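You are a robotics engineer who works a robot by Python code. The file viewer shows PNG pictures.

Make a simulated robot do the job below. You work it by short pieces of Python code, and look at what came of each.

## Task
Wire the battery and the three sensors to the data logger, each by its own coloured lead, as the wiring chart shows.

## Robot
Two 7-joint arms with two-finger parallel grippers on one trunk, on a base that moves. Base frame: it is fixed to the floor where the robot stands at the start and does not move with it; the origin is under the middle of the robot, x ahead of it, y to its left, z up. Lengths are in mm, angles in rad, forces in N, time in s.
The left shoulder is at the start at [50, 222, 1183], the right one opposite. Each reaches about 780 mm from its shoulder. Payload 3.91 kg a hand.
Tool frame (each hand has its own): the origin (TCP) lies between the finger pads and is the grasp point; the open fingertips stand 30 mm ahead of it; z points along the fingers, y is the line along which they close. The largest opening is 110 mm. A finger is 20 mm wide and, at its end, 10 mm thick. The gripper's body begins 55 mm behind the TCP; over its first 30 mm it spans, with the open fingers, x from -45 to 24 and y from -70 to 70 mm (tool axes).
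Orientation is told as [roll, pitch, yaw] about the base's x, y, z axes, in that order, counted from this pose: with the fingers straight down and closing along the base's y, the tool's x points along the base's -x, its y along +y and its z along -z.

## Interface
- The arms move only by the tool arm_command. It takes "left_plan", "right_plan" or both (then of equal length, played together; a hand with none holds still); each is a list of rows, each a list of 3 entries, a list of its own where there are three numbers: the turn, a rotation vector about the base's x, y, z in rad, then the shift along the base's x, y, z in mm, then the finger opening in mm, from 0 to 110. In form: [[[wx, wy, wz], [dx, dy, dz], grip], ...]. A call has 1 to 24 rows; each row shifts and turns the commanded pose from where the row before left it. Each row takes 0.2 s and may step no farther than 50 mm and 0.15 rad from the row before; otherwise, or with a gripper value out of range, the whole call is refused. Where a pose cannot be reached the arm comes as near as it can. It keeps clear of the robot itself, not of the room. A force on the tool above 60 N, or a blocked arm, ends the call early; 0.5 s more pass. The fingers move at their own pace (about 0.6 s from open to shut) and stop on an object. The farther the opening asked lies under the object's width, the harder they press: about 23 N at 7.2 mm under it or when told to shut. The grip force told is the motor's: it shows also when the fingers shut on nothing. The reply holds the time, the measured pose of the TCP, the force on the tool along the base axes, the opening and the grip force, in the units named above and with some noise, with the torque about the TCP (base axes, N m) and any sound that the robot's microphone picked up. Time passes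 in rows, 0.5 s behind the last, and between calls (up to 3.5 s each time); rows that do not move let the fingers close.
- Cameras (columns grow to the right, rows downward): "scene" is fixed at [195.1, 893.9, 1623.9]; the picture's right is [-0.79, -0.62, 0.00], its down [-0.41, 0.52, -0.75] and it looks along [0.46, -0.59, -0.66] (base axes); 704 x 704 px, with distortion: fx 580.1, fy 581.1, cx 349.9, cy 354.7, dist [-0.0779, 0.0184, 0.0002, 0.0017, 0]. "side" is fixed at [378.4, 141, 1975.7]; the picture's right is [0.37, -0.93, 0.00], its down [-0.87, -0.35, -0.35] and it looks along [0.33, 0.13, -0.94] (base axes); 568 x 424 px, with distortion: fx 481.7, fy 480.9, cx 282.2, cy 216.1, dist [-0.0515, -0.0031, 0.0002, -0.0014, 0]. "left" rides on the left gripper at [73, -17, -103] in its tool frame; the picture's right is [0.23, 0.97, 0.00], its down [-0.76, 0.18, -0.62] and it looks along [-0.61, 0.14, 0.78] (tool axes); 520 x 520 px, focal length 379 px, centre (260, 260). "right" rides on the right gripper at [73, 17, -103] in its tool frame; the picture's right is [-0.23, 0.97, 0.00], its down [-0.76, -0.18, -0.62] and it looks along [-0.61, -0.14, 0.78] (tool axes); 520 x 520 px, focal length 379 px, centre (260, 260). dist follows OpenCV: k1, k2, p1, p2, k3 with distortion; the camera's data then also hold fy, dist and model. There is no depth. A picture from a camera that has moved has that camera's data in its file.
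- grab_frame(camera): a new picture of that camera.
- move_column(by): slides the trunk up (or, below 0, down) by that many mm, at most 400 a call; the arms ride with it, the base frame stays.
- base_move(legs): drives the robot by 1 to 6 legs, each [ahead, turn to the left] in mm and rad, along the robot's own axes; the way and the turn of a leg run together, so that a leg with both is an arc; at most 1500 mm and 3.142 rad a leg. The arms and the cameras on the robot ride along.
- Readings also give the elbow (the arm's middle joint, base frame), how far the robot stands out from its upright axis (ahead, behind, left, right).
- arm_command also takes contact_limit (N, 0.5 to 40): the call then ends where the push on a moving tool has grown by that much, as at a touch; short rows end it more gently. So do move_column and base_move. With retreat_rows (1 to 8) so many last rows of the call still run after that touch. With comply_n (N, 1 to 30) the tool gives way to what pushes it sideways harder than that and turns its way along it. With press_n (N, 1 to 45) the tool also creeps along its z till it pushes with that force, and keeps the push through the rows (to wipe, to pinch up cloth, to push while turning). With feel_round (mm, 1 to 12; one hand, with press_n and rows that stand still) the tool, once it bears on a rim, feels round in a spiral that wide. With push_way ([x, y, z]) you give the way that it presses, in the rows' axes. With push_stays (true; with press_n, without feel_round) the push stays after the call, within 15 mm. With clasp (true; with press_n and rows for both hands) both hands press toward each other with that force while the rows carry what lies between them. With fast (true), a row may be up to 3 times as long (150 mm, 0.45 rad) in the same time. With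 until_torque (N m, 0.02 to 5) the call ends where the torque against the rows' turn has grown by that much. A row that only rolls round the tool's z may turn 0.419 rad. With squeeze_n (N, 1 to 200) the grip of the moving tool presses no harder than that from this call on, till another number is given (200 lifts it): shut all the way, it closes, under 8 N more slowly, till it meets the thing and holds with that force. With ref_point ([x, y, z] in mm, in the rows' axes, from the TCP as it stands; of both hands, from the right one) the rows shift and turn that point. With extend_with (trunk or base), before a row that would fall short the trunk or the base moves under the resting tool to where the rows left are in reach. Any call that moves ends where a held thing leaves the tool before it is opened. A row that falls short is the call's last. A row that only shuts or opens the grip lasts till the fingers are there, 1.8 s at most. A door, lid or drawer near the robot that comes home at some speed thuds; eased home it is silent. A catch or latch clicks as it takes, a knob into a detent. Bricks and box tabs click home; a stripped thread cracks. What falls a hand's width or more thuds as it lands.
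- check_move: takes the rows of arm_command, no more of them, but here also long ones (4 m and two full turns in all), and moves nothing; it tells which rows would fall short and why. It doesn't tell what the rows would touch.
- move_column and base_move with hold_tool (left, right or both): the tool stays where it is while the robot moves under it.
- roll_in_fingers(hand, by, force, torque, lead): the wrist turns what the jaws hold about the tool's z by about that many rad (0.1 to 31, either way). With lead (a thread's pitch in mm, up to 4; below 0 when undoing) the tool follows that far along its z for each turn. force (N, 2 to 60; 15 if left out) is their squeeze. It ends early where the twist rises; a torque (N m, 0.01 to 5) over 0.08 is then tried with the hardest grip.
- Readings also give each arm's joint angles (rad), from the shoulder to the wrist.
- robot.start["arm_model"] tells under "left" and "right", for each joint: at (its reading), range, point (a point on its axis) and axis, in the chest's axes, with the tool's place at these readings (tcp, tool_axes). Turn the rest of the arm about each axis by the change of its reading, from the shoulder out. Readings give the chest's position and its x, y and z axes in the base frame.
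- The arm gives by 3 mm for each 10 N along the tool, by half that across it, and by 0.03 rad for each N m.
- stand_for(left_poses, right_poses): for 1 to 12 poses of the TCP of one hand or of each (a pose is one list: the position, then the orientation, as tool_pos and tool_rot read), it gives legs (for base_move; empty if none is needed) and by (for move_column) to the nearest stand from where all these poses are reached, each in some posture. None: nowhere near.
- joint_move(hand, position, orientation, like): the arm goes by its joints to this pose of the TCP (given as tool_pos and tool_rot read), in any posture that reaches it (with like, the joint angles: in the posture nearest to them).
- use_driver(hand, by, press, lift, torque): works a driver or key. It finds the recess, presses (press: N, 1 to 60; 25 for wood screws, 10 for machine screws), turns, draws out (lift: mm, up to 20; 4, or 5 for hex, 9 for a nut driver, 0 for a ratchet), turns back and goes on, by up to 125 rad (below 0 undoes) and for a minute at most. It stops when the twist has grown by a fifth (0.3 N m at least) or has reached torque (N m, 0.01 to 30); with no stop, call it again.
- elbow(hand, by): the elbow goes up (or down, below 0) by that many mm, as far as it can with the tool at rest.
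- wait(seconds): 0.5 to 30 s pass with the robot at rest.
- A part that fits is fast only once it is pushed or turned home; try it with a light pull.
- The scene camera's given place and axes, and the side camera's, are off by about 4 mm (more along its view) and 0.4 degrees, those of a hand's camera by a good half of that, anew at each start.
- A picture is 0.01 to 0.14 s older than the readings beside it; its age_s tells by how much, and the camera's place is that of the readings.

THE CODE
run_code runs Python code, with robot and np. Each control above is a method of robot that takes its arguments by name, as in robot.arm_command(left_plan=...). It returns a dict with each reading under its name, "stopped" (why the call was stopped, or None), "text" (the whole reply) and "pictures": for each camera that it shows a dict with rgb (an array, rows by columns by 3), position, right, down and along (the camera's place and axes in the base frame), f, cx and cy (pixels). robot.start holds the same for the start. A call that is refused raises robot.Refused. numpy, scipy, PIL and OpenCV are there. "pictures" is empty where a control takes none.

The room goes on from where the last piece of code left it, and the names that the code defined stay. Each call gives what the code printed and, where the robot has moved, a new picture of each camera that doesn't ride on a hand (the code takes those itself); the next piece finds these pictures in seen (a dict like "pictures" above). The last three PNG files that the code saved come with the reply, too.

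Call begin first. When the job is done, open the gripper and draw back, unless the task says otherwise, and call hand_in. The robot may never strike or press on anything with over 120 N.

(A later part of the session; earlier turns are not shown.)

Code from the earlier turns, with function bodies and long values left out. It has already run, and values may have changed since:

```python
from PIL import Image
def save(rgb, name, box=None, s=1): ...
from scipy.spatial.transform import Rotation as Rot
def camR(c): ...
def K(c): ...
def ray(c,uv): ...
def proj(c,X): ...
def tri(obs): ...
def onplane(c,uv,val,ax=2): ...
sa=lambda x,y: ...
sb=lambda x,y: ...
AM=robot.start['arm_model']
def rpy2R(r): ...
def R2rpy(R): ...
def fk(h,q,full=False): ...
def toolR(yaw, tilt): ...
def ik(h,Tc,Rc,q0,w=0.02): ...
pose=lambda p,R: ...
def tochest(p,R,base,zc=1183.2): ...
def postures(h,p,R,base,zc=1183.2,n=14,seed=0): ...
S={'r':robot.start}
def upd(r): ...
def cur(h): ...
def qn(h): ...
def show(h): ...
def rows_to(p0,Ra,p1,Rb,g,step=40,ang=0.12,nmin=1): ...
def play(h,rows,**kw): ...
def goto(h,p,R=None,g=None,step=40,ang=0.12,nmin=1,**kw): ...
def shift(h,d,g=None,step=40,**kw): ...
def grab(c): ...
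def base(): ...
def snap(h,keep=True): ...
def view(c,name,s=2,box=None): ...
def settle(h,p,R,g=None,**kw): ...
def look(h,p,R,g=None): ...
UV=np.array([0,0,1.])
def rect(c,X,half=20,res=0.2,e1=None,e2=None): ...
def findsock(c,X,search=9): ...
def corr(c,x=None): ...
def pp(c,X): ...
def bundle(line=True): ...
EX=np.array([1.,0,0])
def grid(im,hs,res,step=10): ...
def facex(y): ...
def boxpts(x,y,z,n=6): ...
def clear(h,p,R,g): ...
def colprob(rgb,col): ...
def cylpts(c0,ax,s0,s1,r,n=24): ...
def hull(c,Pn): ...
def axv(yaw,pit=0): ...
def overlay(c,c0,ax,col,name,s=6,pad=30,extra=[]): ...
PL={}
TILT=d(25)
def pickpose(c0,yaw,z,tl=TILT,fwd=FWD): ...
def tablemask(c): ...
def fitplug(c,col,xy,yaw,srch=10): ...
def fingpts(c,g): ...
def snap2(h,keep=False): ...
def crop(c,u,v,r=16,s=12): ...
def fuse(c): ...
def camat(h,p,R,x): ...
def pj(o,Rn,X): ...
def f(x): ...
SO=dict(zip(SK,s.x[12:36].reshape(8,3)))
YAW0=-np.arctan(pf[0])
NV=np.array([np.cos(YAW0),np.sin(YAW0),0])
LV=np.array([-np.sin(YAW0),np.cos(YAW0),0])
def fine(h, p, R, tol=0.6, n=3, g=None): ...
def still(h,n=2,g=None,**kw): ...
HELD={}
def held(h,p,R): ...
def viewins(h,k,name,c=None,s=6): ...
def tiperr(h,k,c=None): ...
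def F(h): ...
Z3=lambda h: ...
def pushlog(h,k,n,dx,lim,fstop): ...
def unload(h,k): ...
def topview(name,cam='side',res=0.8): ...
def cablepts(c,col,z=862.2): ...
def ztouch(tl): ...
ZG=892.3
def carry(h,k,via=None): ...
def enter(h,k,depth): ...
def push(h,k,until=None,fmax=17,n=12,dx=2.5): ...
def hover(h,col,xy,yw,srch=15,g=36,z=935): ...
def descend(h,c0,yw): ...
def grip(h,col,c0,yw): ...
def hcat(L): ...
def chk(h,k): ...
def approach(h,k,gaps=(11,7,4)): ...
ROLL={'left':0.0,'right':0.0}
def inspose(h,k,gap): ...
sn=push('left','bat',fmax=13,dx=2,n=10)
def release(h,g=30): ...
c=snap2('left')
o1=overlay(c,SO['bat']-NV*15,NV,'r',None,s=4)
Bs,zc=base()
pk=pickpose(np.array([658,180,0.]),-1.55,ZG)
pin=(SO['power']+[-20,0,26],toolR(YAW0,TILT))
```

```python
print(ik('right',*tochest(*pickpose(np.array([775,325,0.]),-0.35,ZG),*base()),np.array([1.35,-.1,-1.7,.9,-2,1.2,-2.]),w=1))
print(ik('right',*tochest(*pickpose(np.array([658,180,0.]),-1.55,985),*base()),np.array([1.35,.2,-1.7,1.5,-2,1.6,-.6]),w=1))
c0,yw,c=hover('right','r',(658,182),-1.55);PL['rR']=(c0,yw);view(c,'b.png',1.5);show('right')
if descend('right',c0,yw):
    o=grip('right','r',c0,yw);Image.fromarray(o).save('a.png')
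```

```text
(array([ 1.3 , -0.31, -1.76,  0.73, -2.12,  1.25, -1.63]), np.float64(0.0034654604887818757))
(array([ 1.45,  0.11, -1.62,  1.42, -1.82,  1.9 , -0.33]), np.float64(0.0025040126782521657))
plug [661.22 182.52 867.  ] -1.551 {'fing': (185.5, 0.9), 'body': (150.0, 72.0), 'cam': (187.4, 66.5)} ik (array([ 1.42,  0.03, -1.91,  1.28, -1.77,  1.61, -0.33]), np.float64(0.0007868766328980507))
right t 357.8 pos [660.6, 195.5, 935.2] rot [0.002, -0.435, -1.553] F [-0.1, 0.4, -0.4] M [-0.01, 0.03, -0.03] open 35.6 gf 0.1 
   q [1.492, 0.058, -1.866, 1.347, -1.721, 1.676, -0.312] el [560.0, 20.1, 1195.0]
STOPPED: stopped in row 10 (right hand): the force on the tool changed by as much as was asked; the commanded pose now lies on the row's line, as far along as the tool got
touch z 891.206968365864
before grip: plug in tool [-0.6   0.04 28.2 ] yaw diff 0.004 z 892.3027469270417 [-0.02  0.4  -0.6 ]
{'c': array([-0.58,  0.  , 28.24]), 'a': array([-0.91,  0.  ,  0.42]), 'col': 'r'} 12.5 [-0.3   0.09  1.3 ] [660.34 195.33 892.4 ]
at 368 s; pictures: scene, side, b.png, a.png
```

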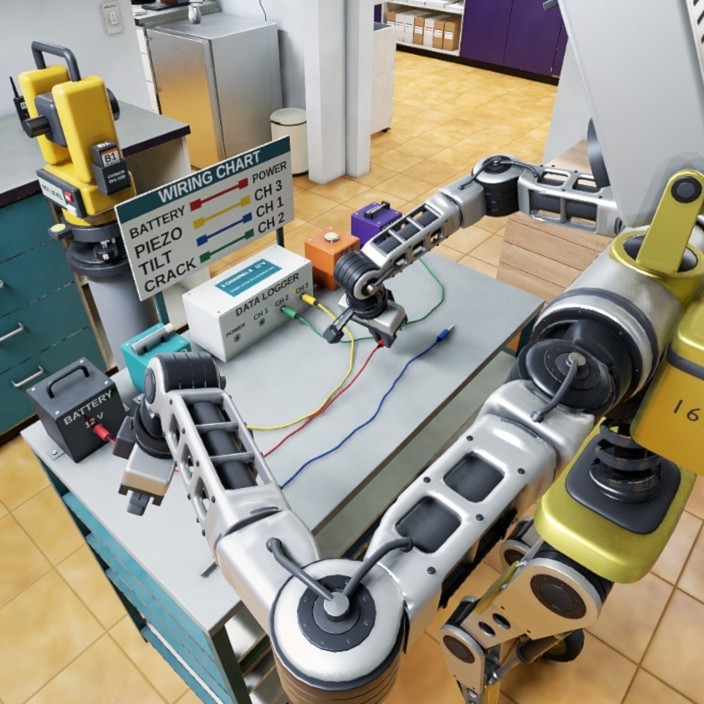

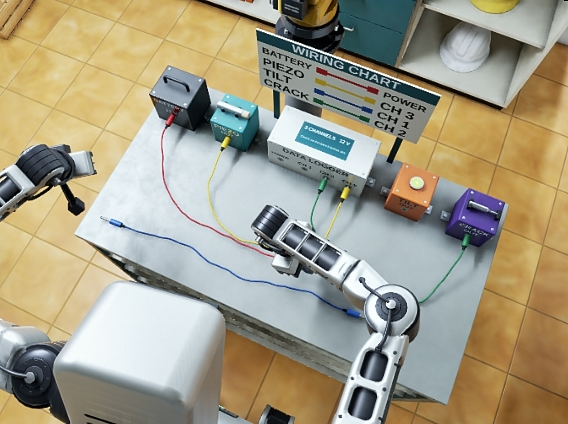

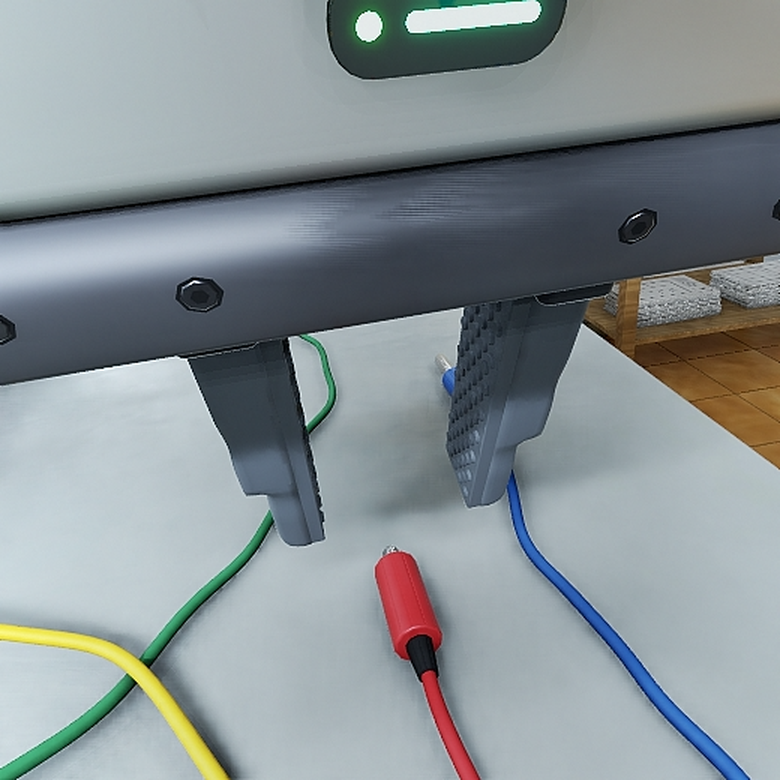

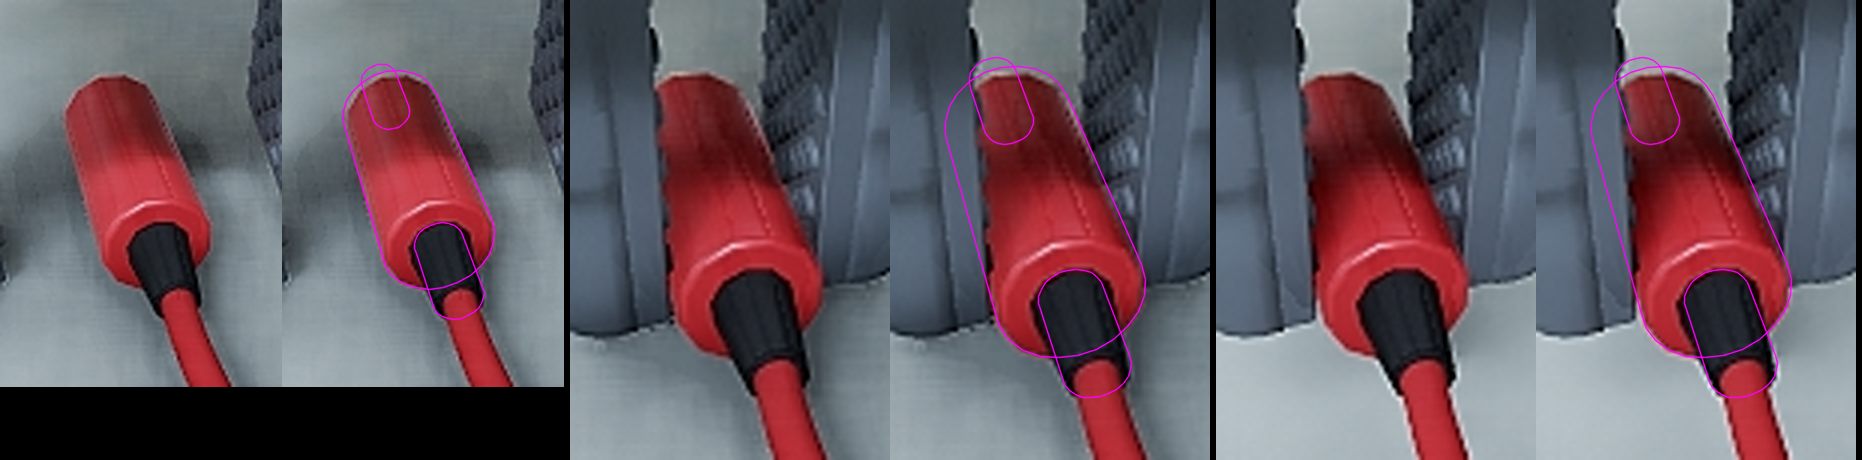

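```python
goto('right',[670,230,965],toolR(-1.35,TILT),step=10,ang=0.07)
goto('right',[765,312,955],toolR(-0.25,TILT),step=10,ang=0.07);show('right')
goto('right',[765,315,902],toolR(-0.25,TILT),step=8)
r=shift('right',[0,0,-13],step=1.0,contact_limit=3);c=snap2('right');print(c['tp'])
still('right',2,g=17);still('right',2,g=26);still('right',2,g=44);c=snap2('right');view(c,'a.png',1.5)
shift('right',[0,0,70],step=12)
goto('right',[680,100,1020],toolR(-0.4,TILT));goto('right',[660,-150,1050],toolR(-0.6,TILT))
topview('b.png');
```

```text
right t 373.3 pos [765.2, 312.9, 954.2] rot [-0.001, -0.439, -0.252] F [-0.1, -0.1, 0.2] M [0.0, -0.01, -0.02] open 12.5 gf 23.3 
   q [1.529, -0.183, -1.897, 1.002, -1.888, 1.229, -1.614] el [552.3, 91.3, 1206.2]
STOPPED: stopped in row 13 (right hand): the force on the tool changed by as much as was asked; the commanded pose now lies on the row's line, as far along as the tool got
[766.16 313.97 892.65]
at 385 s; pictures: scene, side, a.png, b.png
```

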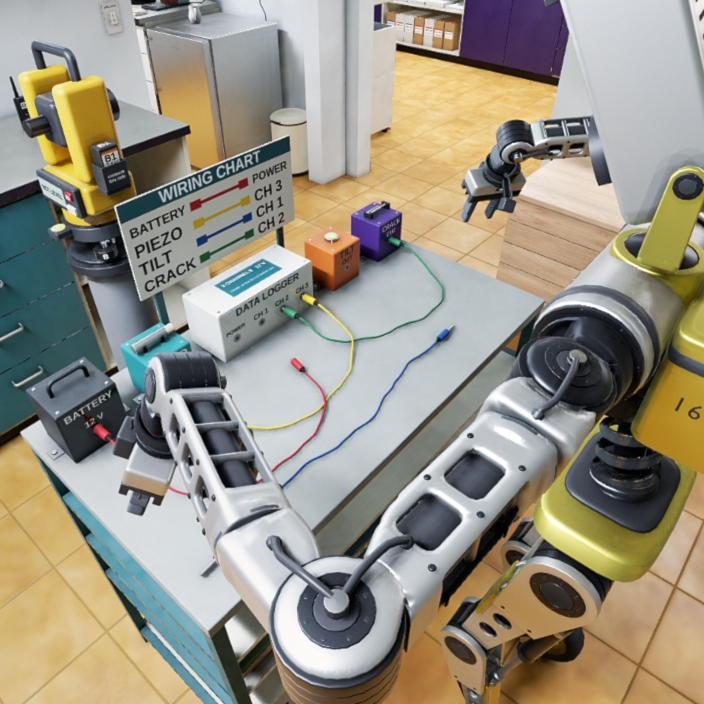

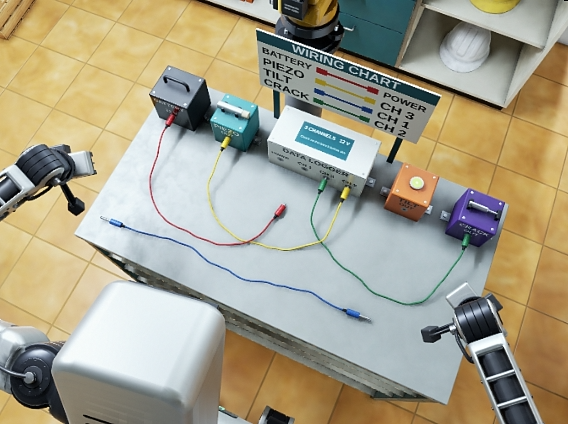

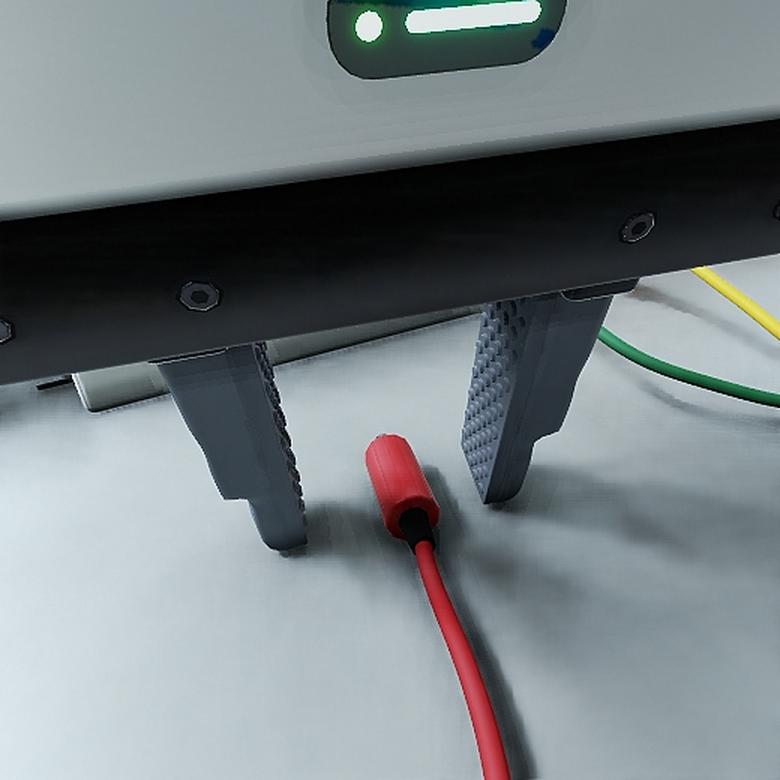

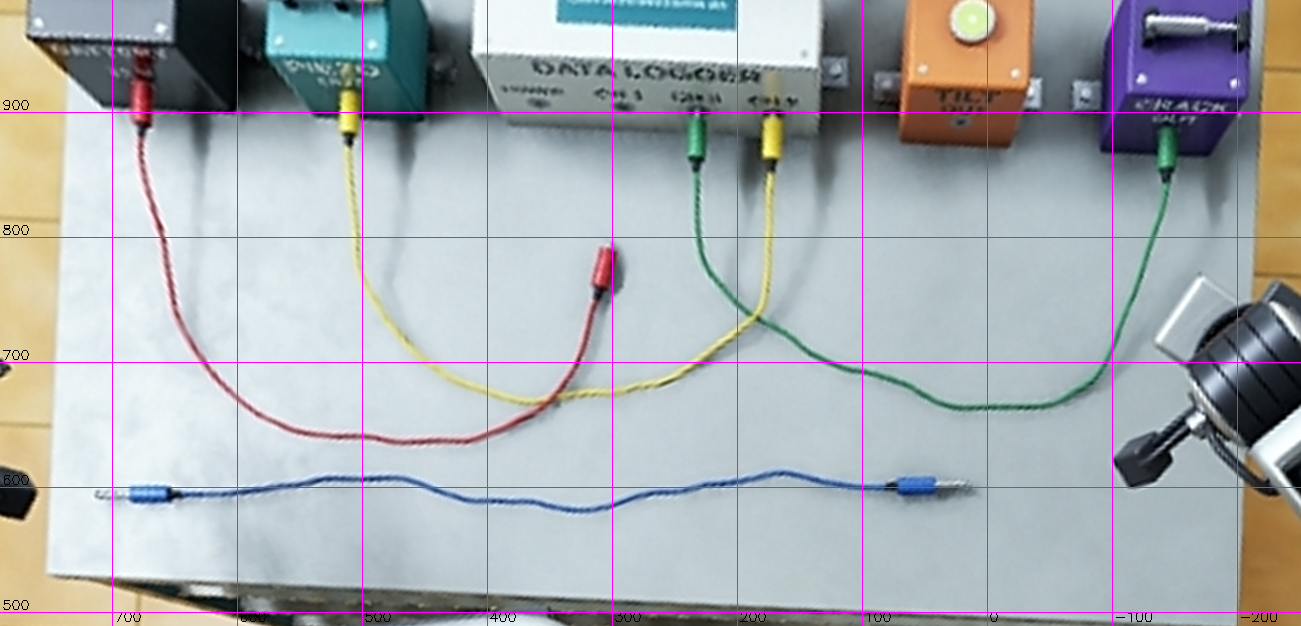

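```python
c0,yw,c=hover('left','r',(776,308),-0.24);PL['rR']=(c0,yw);show('left')
if descend('left',c0,yw):
    o=grip('left','r',c0,yw);Image.fromarray(o).save('a.png');chk('left','power')
    carry('left','power');c=viewins('left','power','b.png',s=5)
```

```text
plug [776.66 306.88 867.  ] -0.239 {'fing': (95.2, 0.9), 'body': (91.4, 72.0), 'cam': (202.4, 66.5)} ik (array([ 1.35,  0.42, -1.8 ,  1.45, -2.15,  0.99, -2.07]), np.float64(0.000818896144177123))
left t 389.7 pos [767.3, 313.9, 934.0] rot [-0.001, -0.437, -0.239] F [0.1, 1.1, -1.0] M [0.04, 0.0, 0.02] open 35.8 gf 0.1 
   q [1.422, 0.456, -1.77, 1.525, -2.089, 1.052, -2.086] el [555.1, 576.7, 1186.3]
STOPPED: stopped in row 10 (left hand): the force on the tool changed by as much as was asked; the commanded pose now lies on the row's line, as far along as the tool got
touch z 891.6801693720797
before grip: plug in tool [-0.27 -0.89 28.  ] yaw diff -0.005 z 892.3208042919009 [-0.17 -0.61 -0.3 ]
{'c': array([-0.26,  0.  , 28.  ]), 'a': array([-0.91,  0.  ,  0.42]), 'col': 'r'} 12.8 [-0.48 -0.42  1.  ] [764.16 310.73 892.31]
3 every row is in reach
(array([ 1.38,  0.27, -1.68,  0.91, -1.93,  1.  , -2.36]), np.float64(0.01120233947369695))
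left t 403.6 pos [838.7, 353.2, 929.5] rot [0.0, -0.43, -0.043] F [-0.4, 0.7, -1.1] M [-0.02, 0.0, -0.02] open 12.8 gf 22.8 
   q [1.401, 0.37, -1.73, 1.159, -1.991, 1.03, -2.19] el [562.8, 552.3, 1178.2]
tip rel socket: depth -14.0 left 0.1 up -0.8 | axis yaw 0.002 pitch -0.001
at 404 s; pictures: scene, side, a.png, b.png
```

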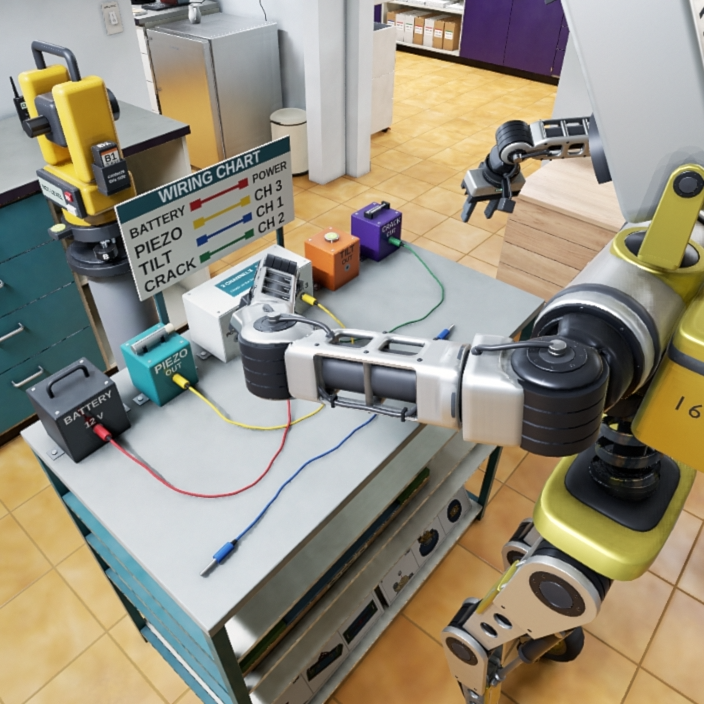

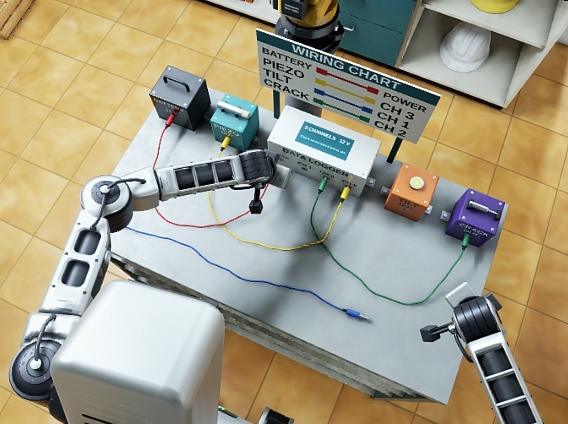

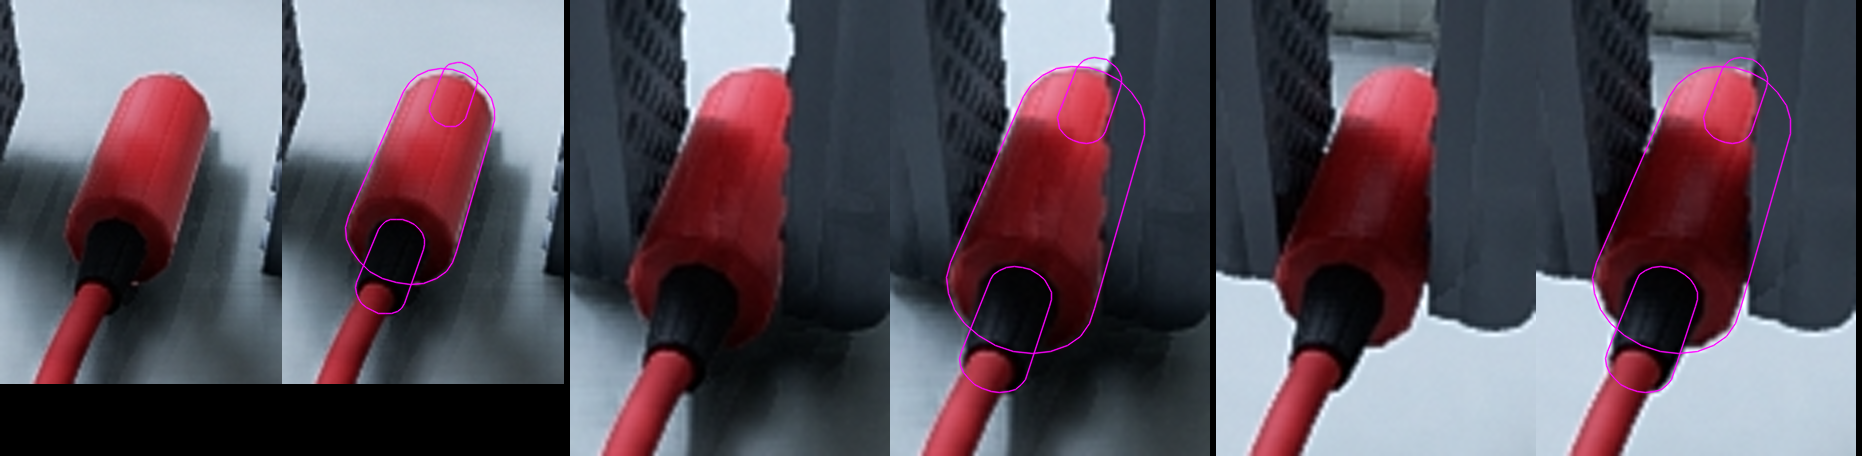

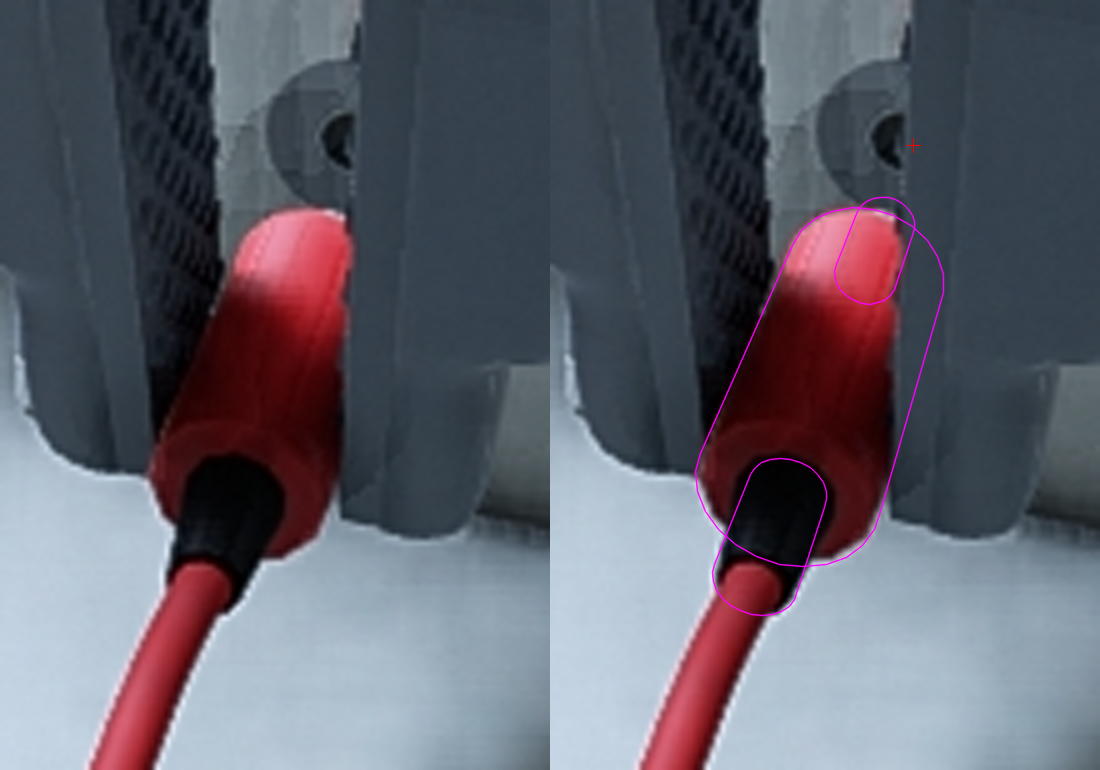

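```python
approach('left','power')
sn=False
enter('left','power',4)
sn=push('left','power',fmax=13,dx=2,n=10);print(sn);viewins('left','power','a.png',s=5);
```

```text
gap 11 [-10.19  -1.7    2.27]
gap 7 [-7.9   1.99 -1.52]
gap 4 [-4.02 -0.47  0.97]
entered [ 2.68 -0.33  0.13] [-1.97 -0.69 -2.2 ]
[3.55 0.61 0.03] F [-3.68 -0.46 -1.7 ] 12.8
[4.83 0.05 0.02] F [-5.59 -0.45 -1.7 ] 12.8
[ 6.09  0.13 -0.94] F [-9.91  2.36  1.1 ] 12.8
  >> heard: snap
[ 9.14 -0.15  0.41] F [-9.55  0.88  0.9 ] 12.8
[9.69 0.13 0.14] F [-8.98  1.5  -1.4 ] 12.8
[10.32  0.4  -0.62] F [-14.67   1.35   0.6 ] 12.8
True
tip rel socket: depth 10.3 left 0.4 up -0.6 | axis yaw -0.001 pitch -0.013
at 414 s; pictures: scene, side, a.png
```

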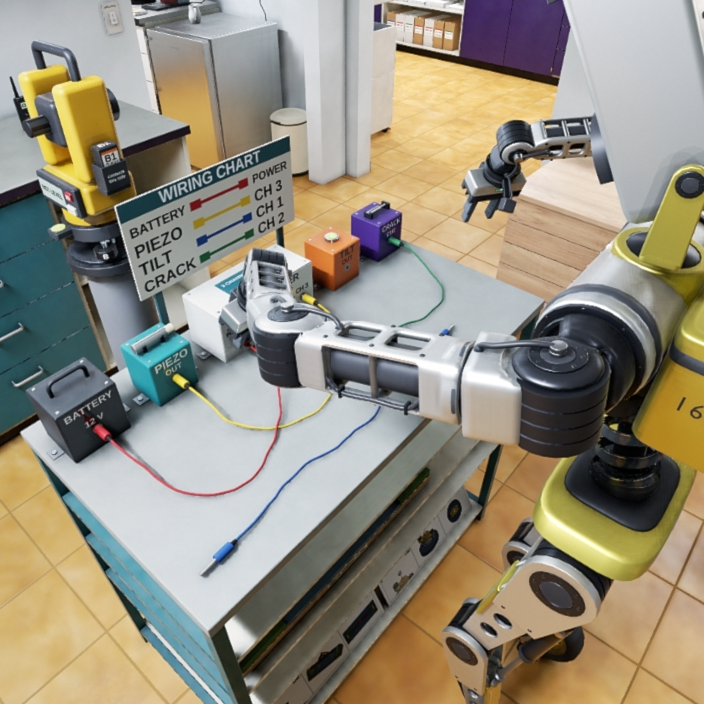

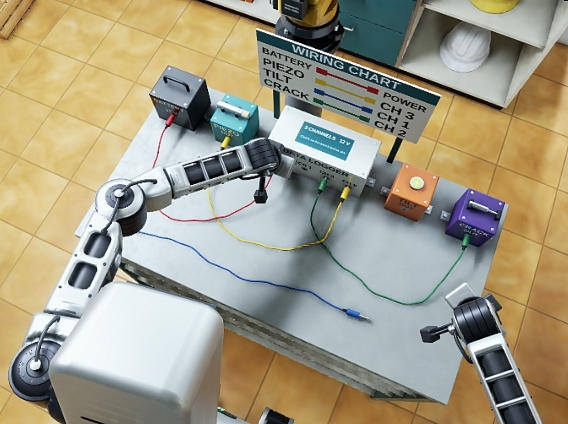

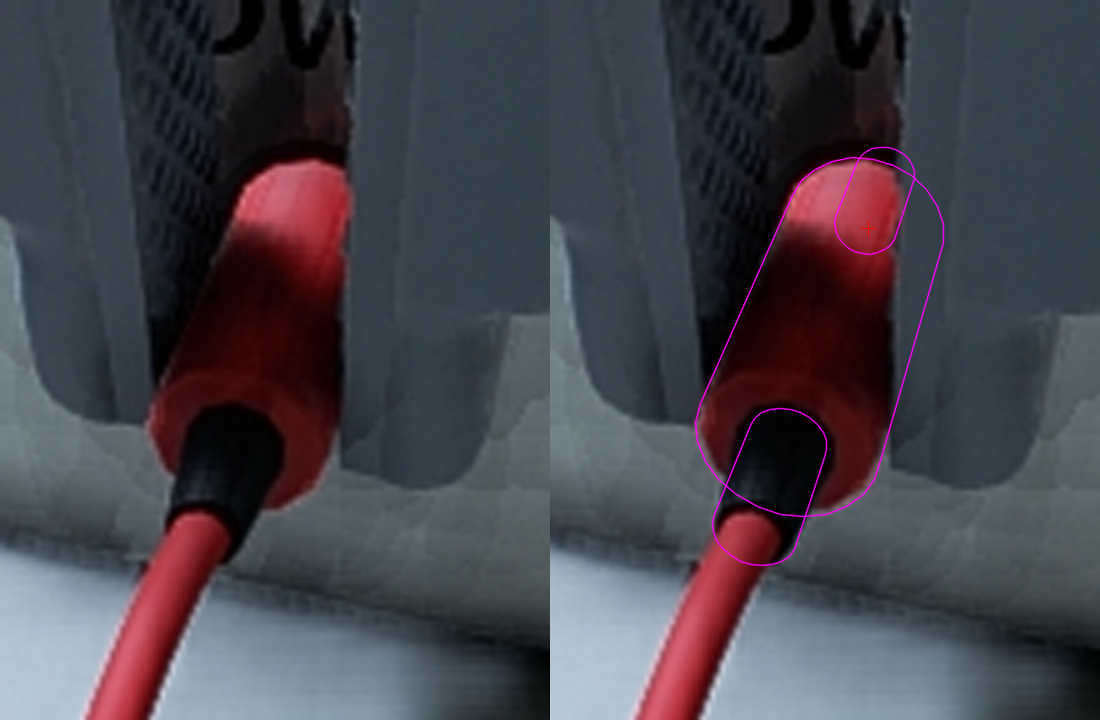

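```python
unload('left','power');release('left')
c=snap2('left');o1=overlay(c,SO['power']-NV*15,NV,'r',None,s=4)
goto('left',[720,480,1030],toolR(0.3,TILT));goto('left',[620,680,1030],toolR(1.2,TILT))
def regrip(h,k,col,depth):
    Rr=toolR(0,TILT);HELD[h]=dict(c=Rr.T@np.array([13.0,0,-23.0]),a=Rr.T@EX,col=col)
    p,R=inspose(h,k,-depth);print(clear(h,*inspose(h,k,-31),30))
    goto(h,p-NV*50+[0,0,70],R,30,step=35);goto(h,p-NV*12+[0,0,28],R,step=15);c=fine(h,p-NV*12+[0,0,28],R,tol=1.5,n=2)
    o=overlay(c,SO[k]-NV*(45-depth),NV,col,None,s=3)
    goto(h,p,R,step=4,contact_limit=4);c=fine(h,p,R,tol=1.2,n=2)
    return hcat([o,viewov(h,c)])
def viewov(h,c): return overlay(c,*held(h,c['tp'],c['tR']),HELD[h]['col'],None,s=3,pad=40)
o=regrip('right','ch3','y',25.5);Image.fromarray(o1).save('a.png');Image.fromarray(o).save('b.png');print(tiperr('right','ch3'),F('right'))
```

```text
unload [10.39 -0.03 -0.32] [-2.87 -0.73 -1.8 ]
{'fing': (5.2, 36.3), 'body': (21.8, 107.5), 'cam': (109.8, 101.9)}
[26.49 -0.25  0.51] [ 0.49  0.32 -0.5 ]
at 429 s; pictures: scene, side, a.png, b.png
```

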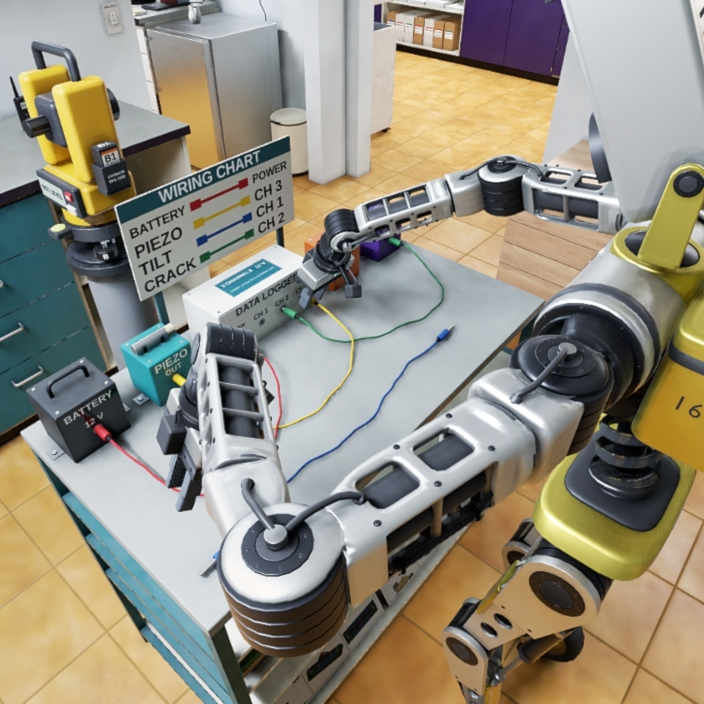

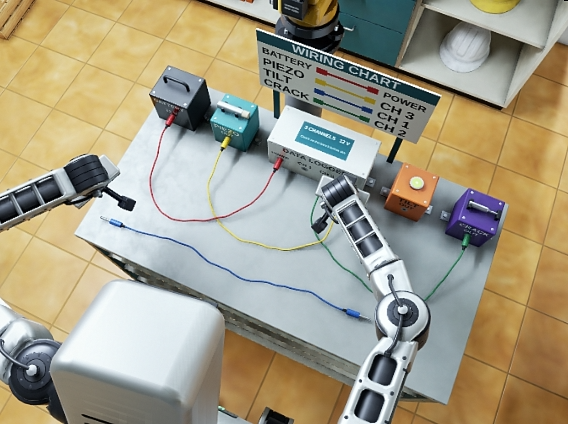

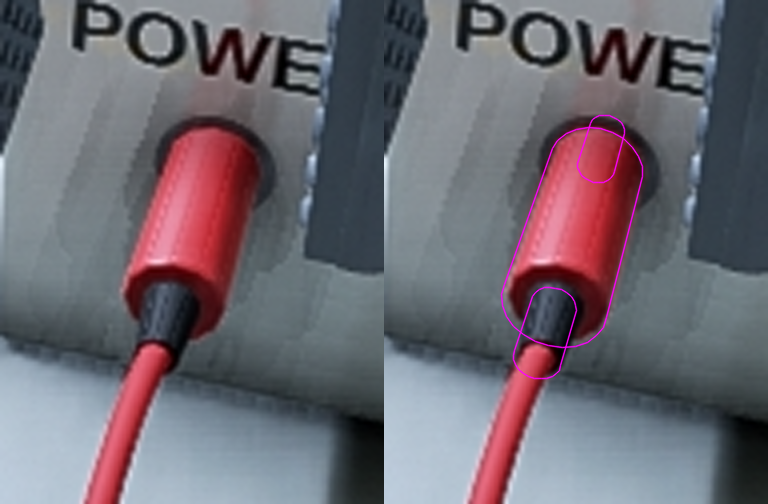

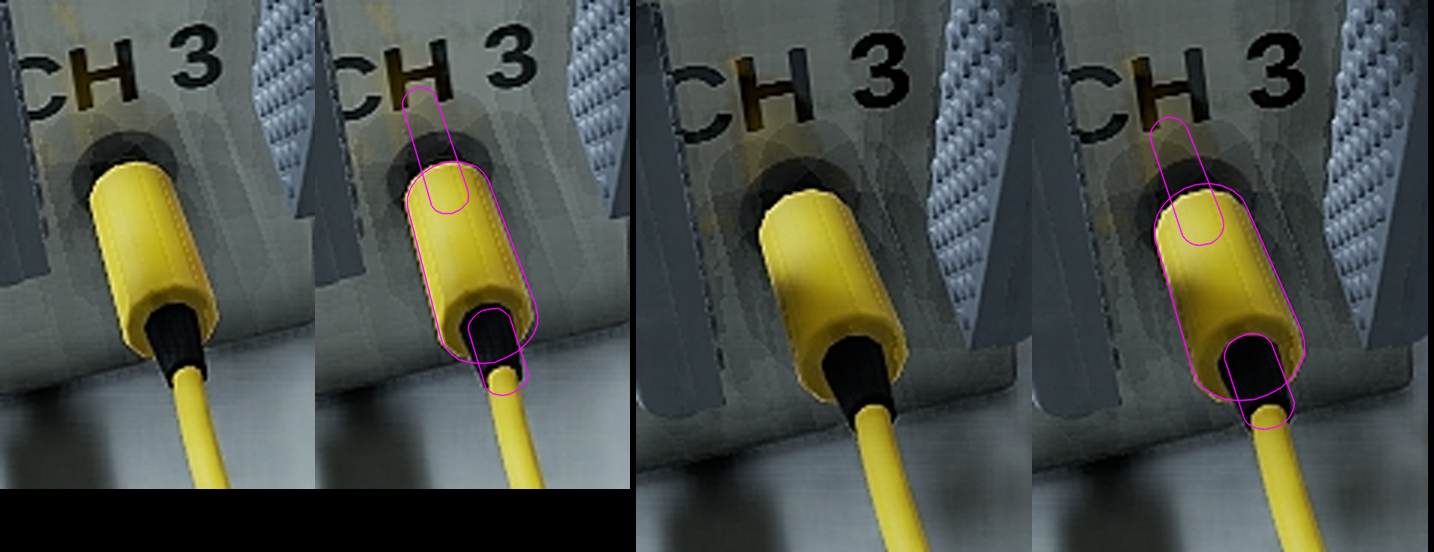

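```python
still('right',2,g=18);still('right',1,g=0);still('right',3);print(F('right'),S['r']['right_opening'])
sn=push('right','ch3',fmax=18,dx=2.5,n=10);print(sn);viewins('right','ch3','a.png',s=5);
if sn:
    unload('right','ch3');release('right');c=snap2('right');overlay(c,SO['ch3']-NV*15,NV,'y','b.png',s=4)
```

```text
[-0.08 -0.4   1.2 ] 12.9
[26.83 -0.79  1.03] F [-3.59 -0.26  0.3 ] 12.9
[26.41 -0.51  0.37] F [-8.76 -1.19  1.1 ] 12.9
[28.9   0.27  0.4 ] F [-9.01 -0.    1.8 ] 12.9
  >> heard: snap
[31.7   0.12  0.48] F [-8.96 -1.1   1.2 ] 12.9
[31.78 -0.09  0.66] F [-13.86  -1.22   2.  ] 12.9
True
tip rel socket: depth 31.8 left -0.1 up 0.7 | axis yaw -0.002 pitch -0.010
unload [31.73  0.22  0.81] [-2.6   2.09  0.5 ]
at 440 s; pictures: scene, side, a.png, b.png
```

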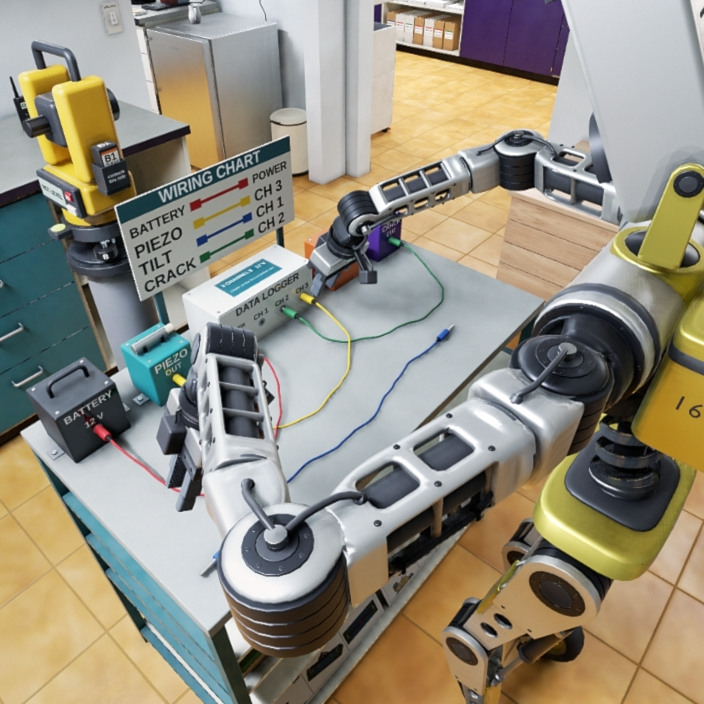

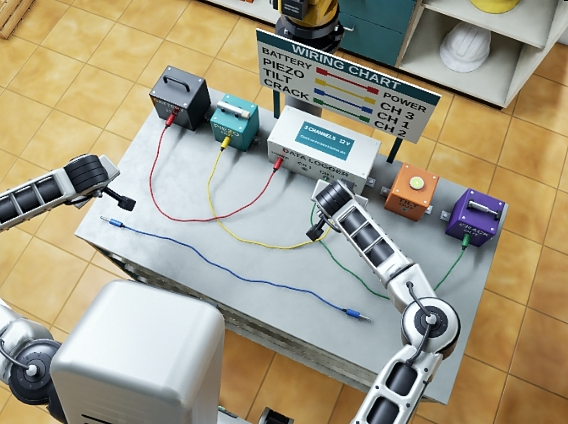

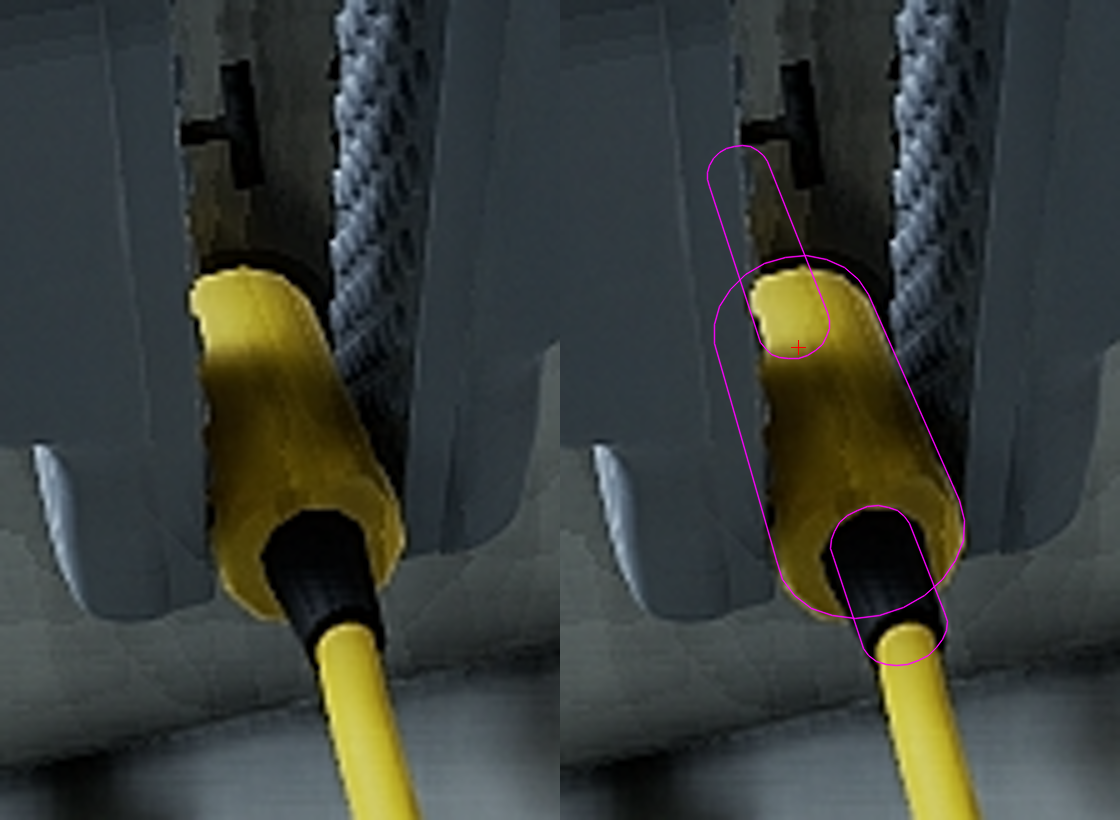

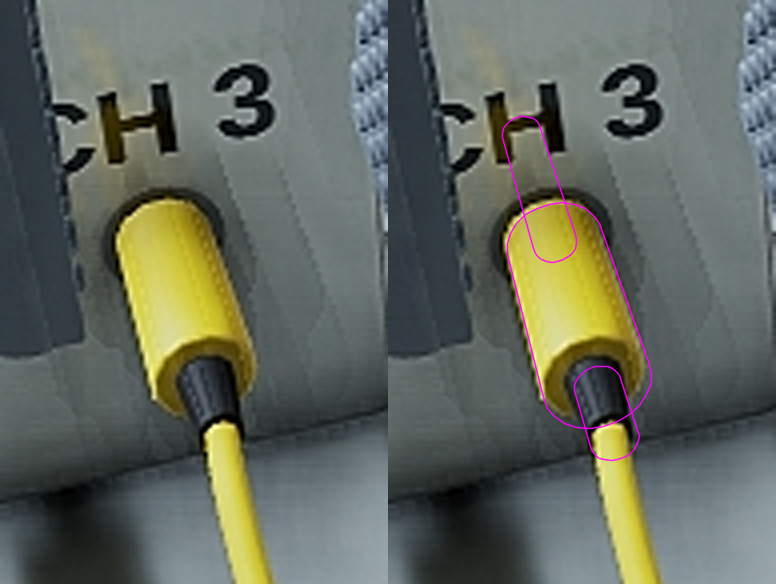

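```python
Bs,zc=base()
for z in (985,935,892): print(ik('right',*tochest(*pickpose(np.array([601,57,0.]),-1.57,z),Bs,zc),np.array([1.45,.5,-1.8,1.8,-1.8,1.7,-.3]),w=1))
goto('right',[680,90,990],toolR(-0.9,TILT))
c0,yw,c=hover('right','b',(601,57),-1.57);PL['bR']=(c0,yw);show('right');view(c,'b.png',1.5)
if descend('right',c0,yw):
    o=grip('right','b',c0,yw);Image.fromarray(o).save('a.png')
```

```text
(array([ 1.54,  0.55, -1.78,  1.92, -1.78,  1.79, -0.24]), np.float64(0.0010899336559105847))
(array([ 1.45,  0.53, -1.84,  1.86, -1.87,  1.71, -0.23]), np.float64(0.0010374135963841316))
(array([ 1.37,  0.5 , -1.89,  1.79, -1.95,  1.64, -0.23]), np.float64(0.0012810539432743227))
plug [604.91  56.71 867.  ] -1.559 {'fing': (236.2, 0.9), 'body': (200.8, 72.0), 'cam': (237.3, 66.5)} ik (array([ 1.43,  0.49, -1.95,  1.79, -1.91,  1.6 , -0.23]), np.float64(0.0007370465226803356))
right t 444.6 pos [601.7, 70.7, 936.5] rot [-0.006, -0.436, -1.566] F [0.2, 0.2, -0.1] M [0.02, 0.04, -0.02] open 35.6 gf 0.0 
   q [1.51, 0.513, -1.895, 1.868, -1.822, 1.677, -0.218] el [522.1, -110.3, 1202.1]
STOPPED: stopped in row 9 (right hand): the force on the tool changed by as much as was asked; the commanded pose now lies on the row's line, as far along as the tool got
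touch z 891.9503407462302
before grip: plug in tool [ 1.14 -1.29 28.19] yaw diff 0.005 z 892.9995652264387 [-0.4   0.08 -0.1 ]
{'c': array([ 1.16,  0.  , 28.18]), 'a': array([-0.9 ,  0.  ,  0.43]), 'col': 'b'} 12.6 [-0.18 -0.41  0.2 ] [605.65  69.13 893.  ]
at 456 s; pictures: scene, side, b.png, a.png
```

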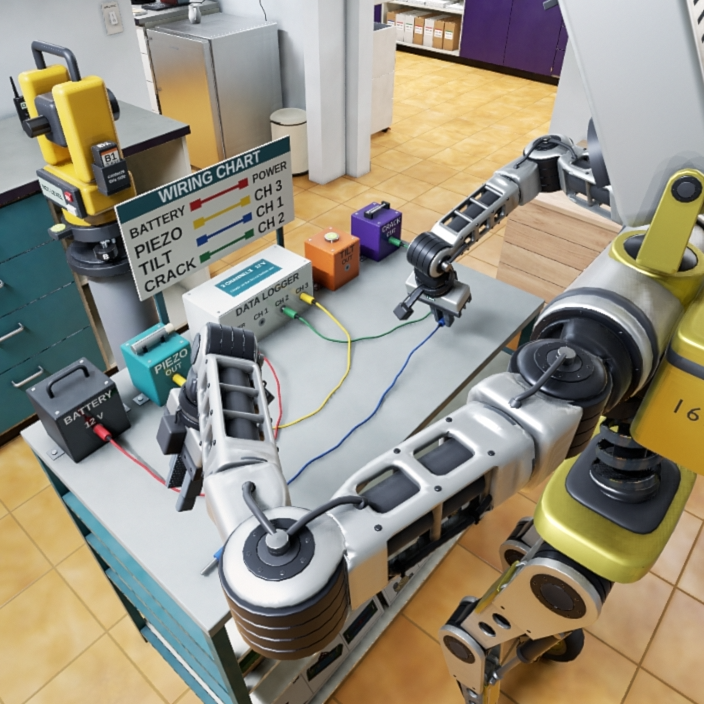

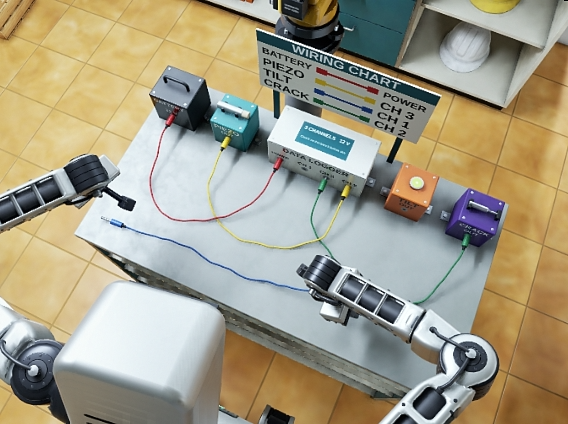

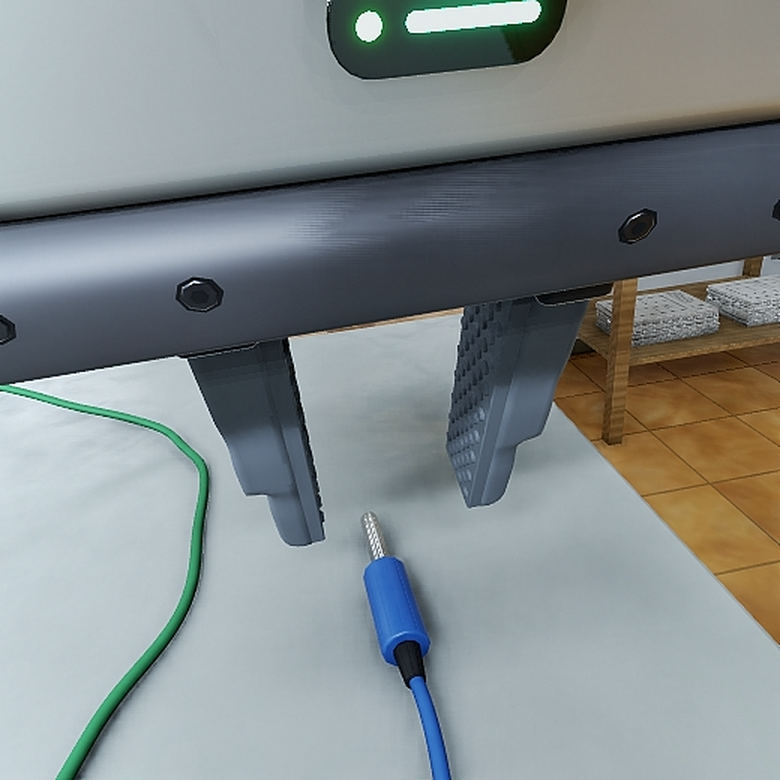

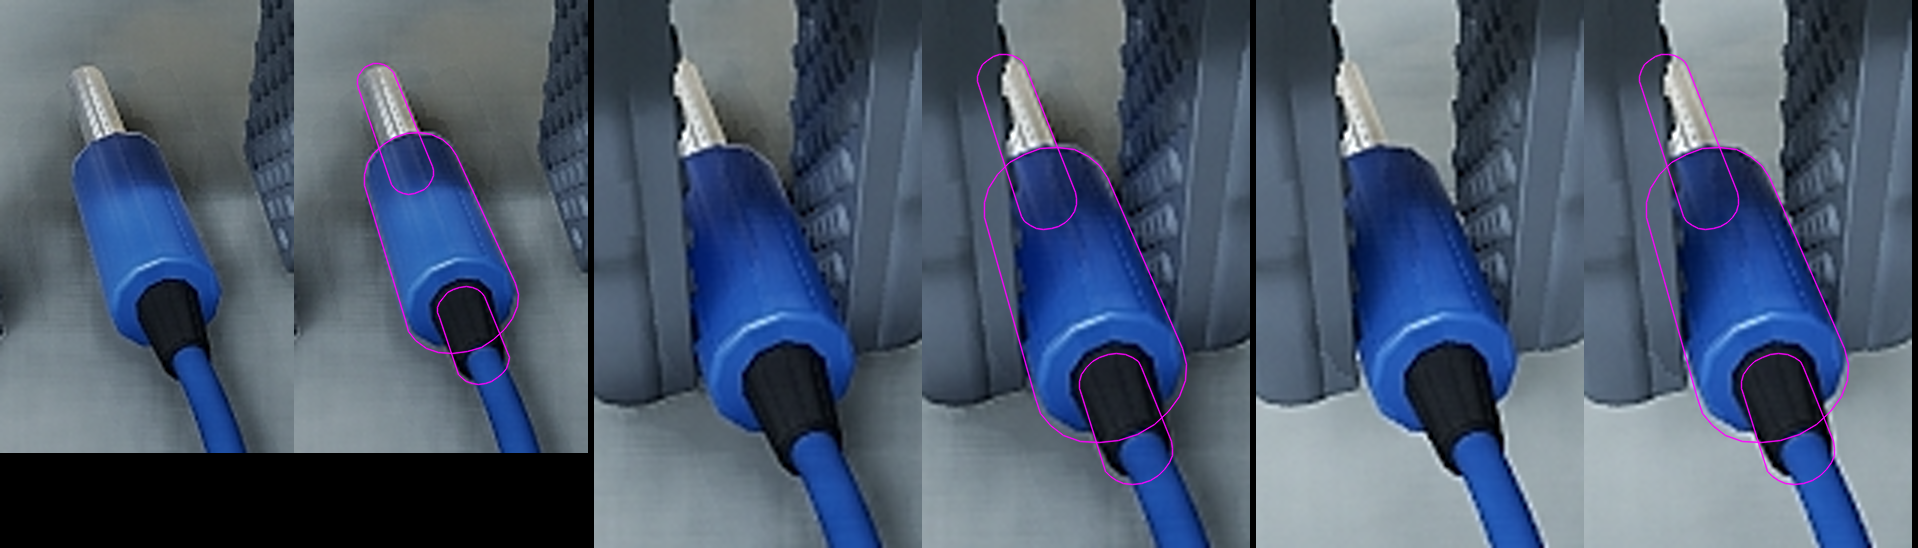

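```python
HELD['right']['c']=HELD['right']['c']+HELD['right']['a']*1.2
goto('right',[640,0,955],toolR(-1.15,TILT),step=12,ang=0.07)
goto('right',[725,10,955],toolR(-0.45,TILT),step=12,ang=0.07)
carry('right','tilt');c=viewins('right','tilt','a.png',s=5)
```

```text
right t 463.1 pos [803.3, 28.0, 929.0] rot [0.001, -0.438, -0.047] F [-0.3, -0.2, 0.4] M [-0.02, 0.03, 0.02] open 12.6 gf 23.0 
   q [1.545, 0.588, -1.965, 1.365, -1.899, 0.881, -2.159] el [508.4, -129.8, 1214.3]
tip rel socket: depth -14.5 left -0.8 up -2.2 | axis yaw -0.002 pitch -0.002
at 463 s; pictures: scene, side, a.png
```

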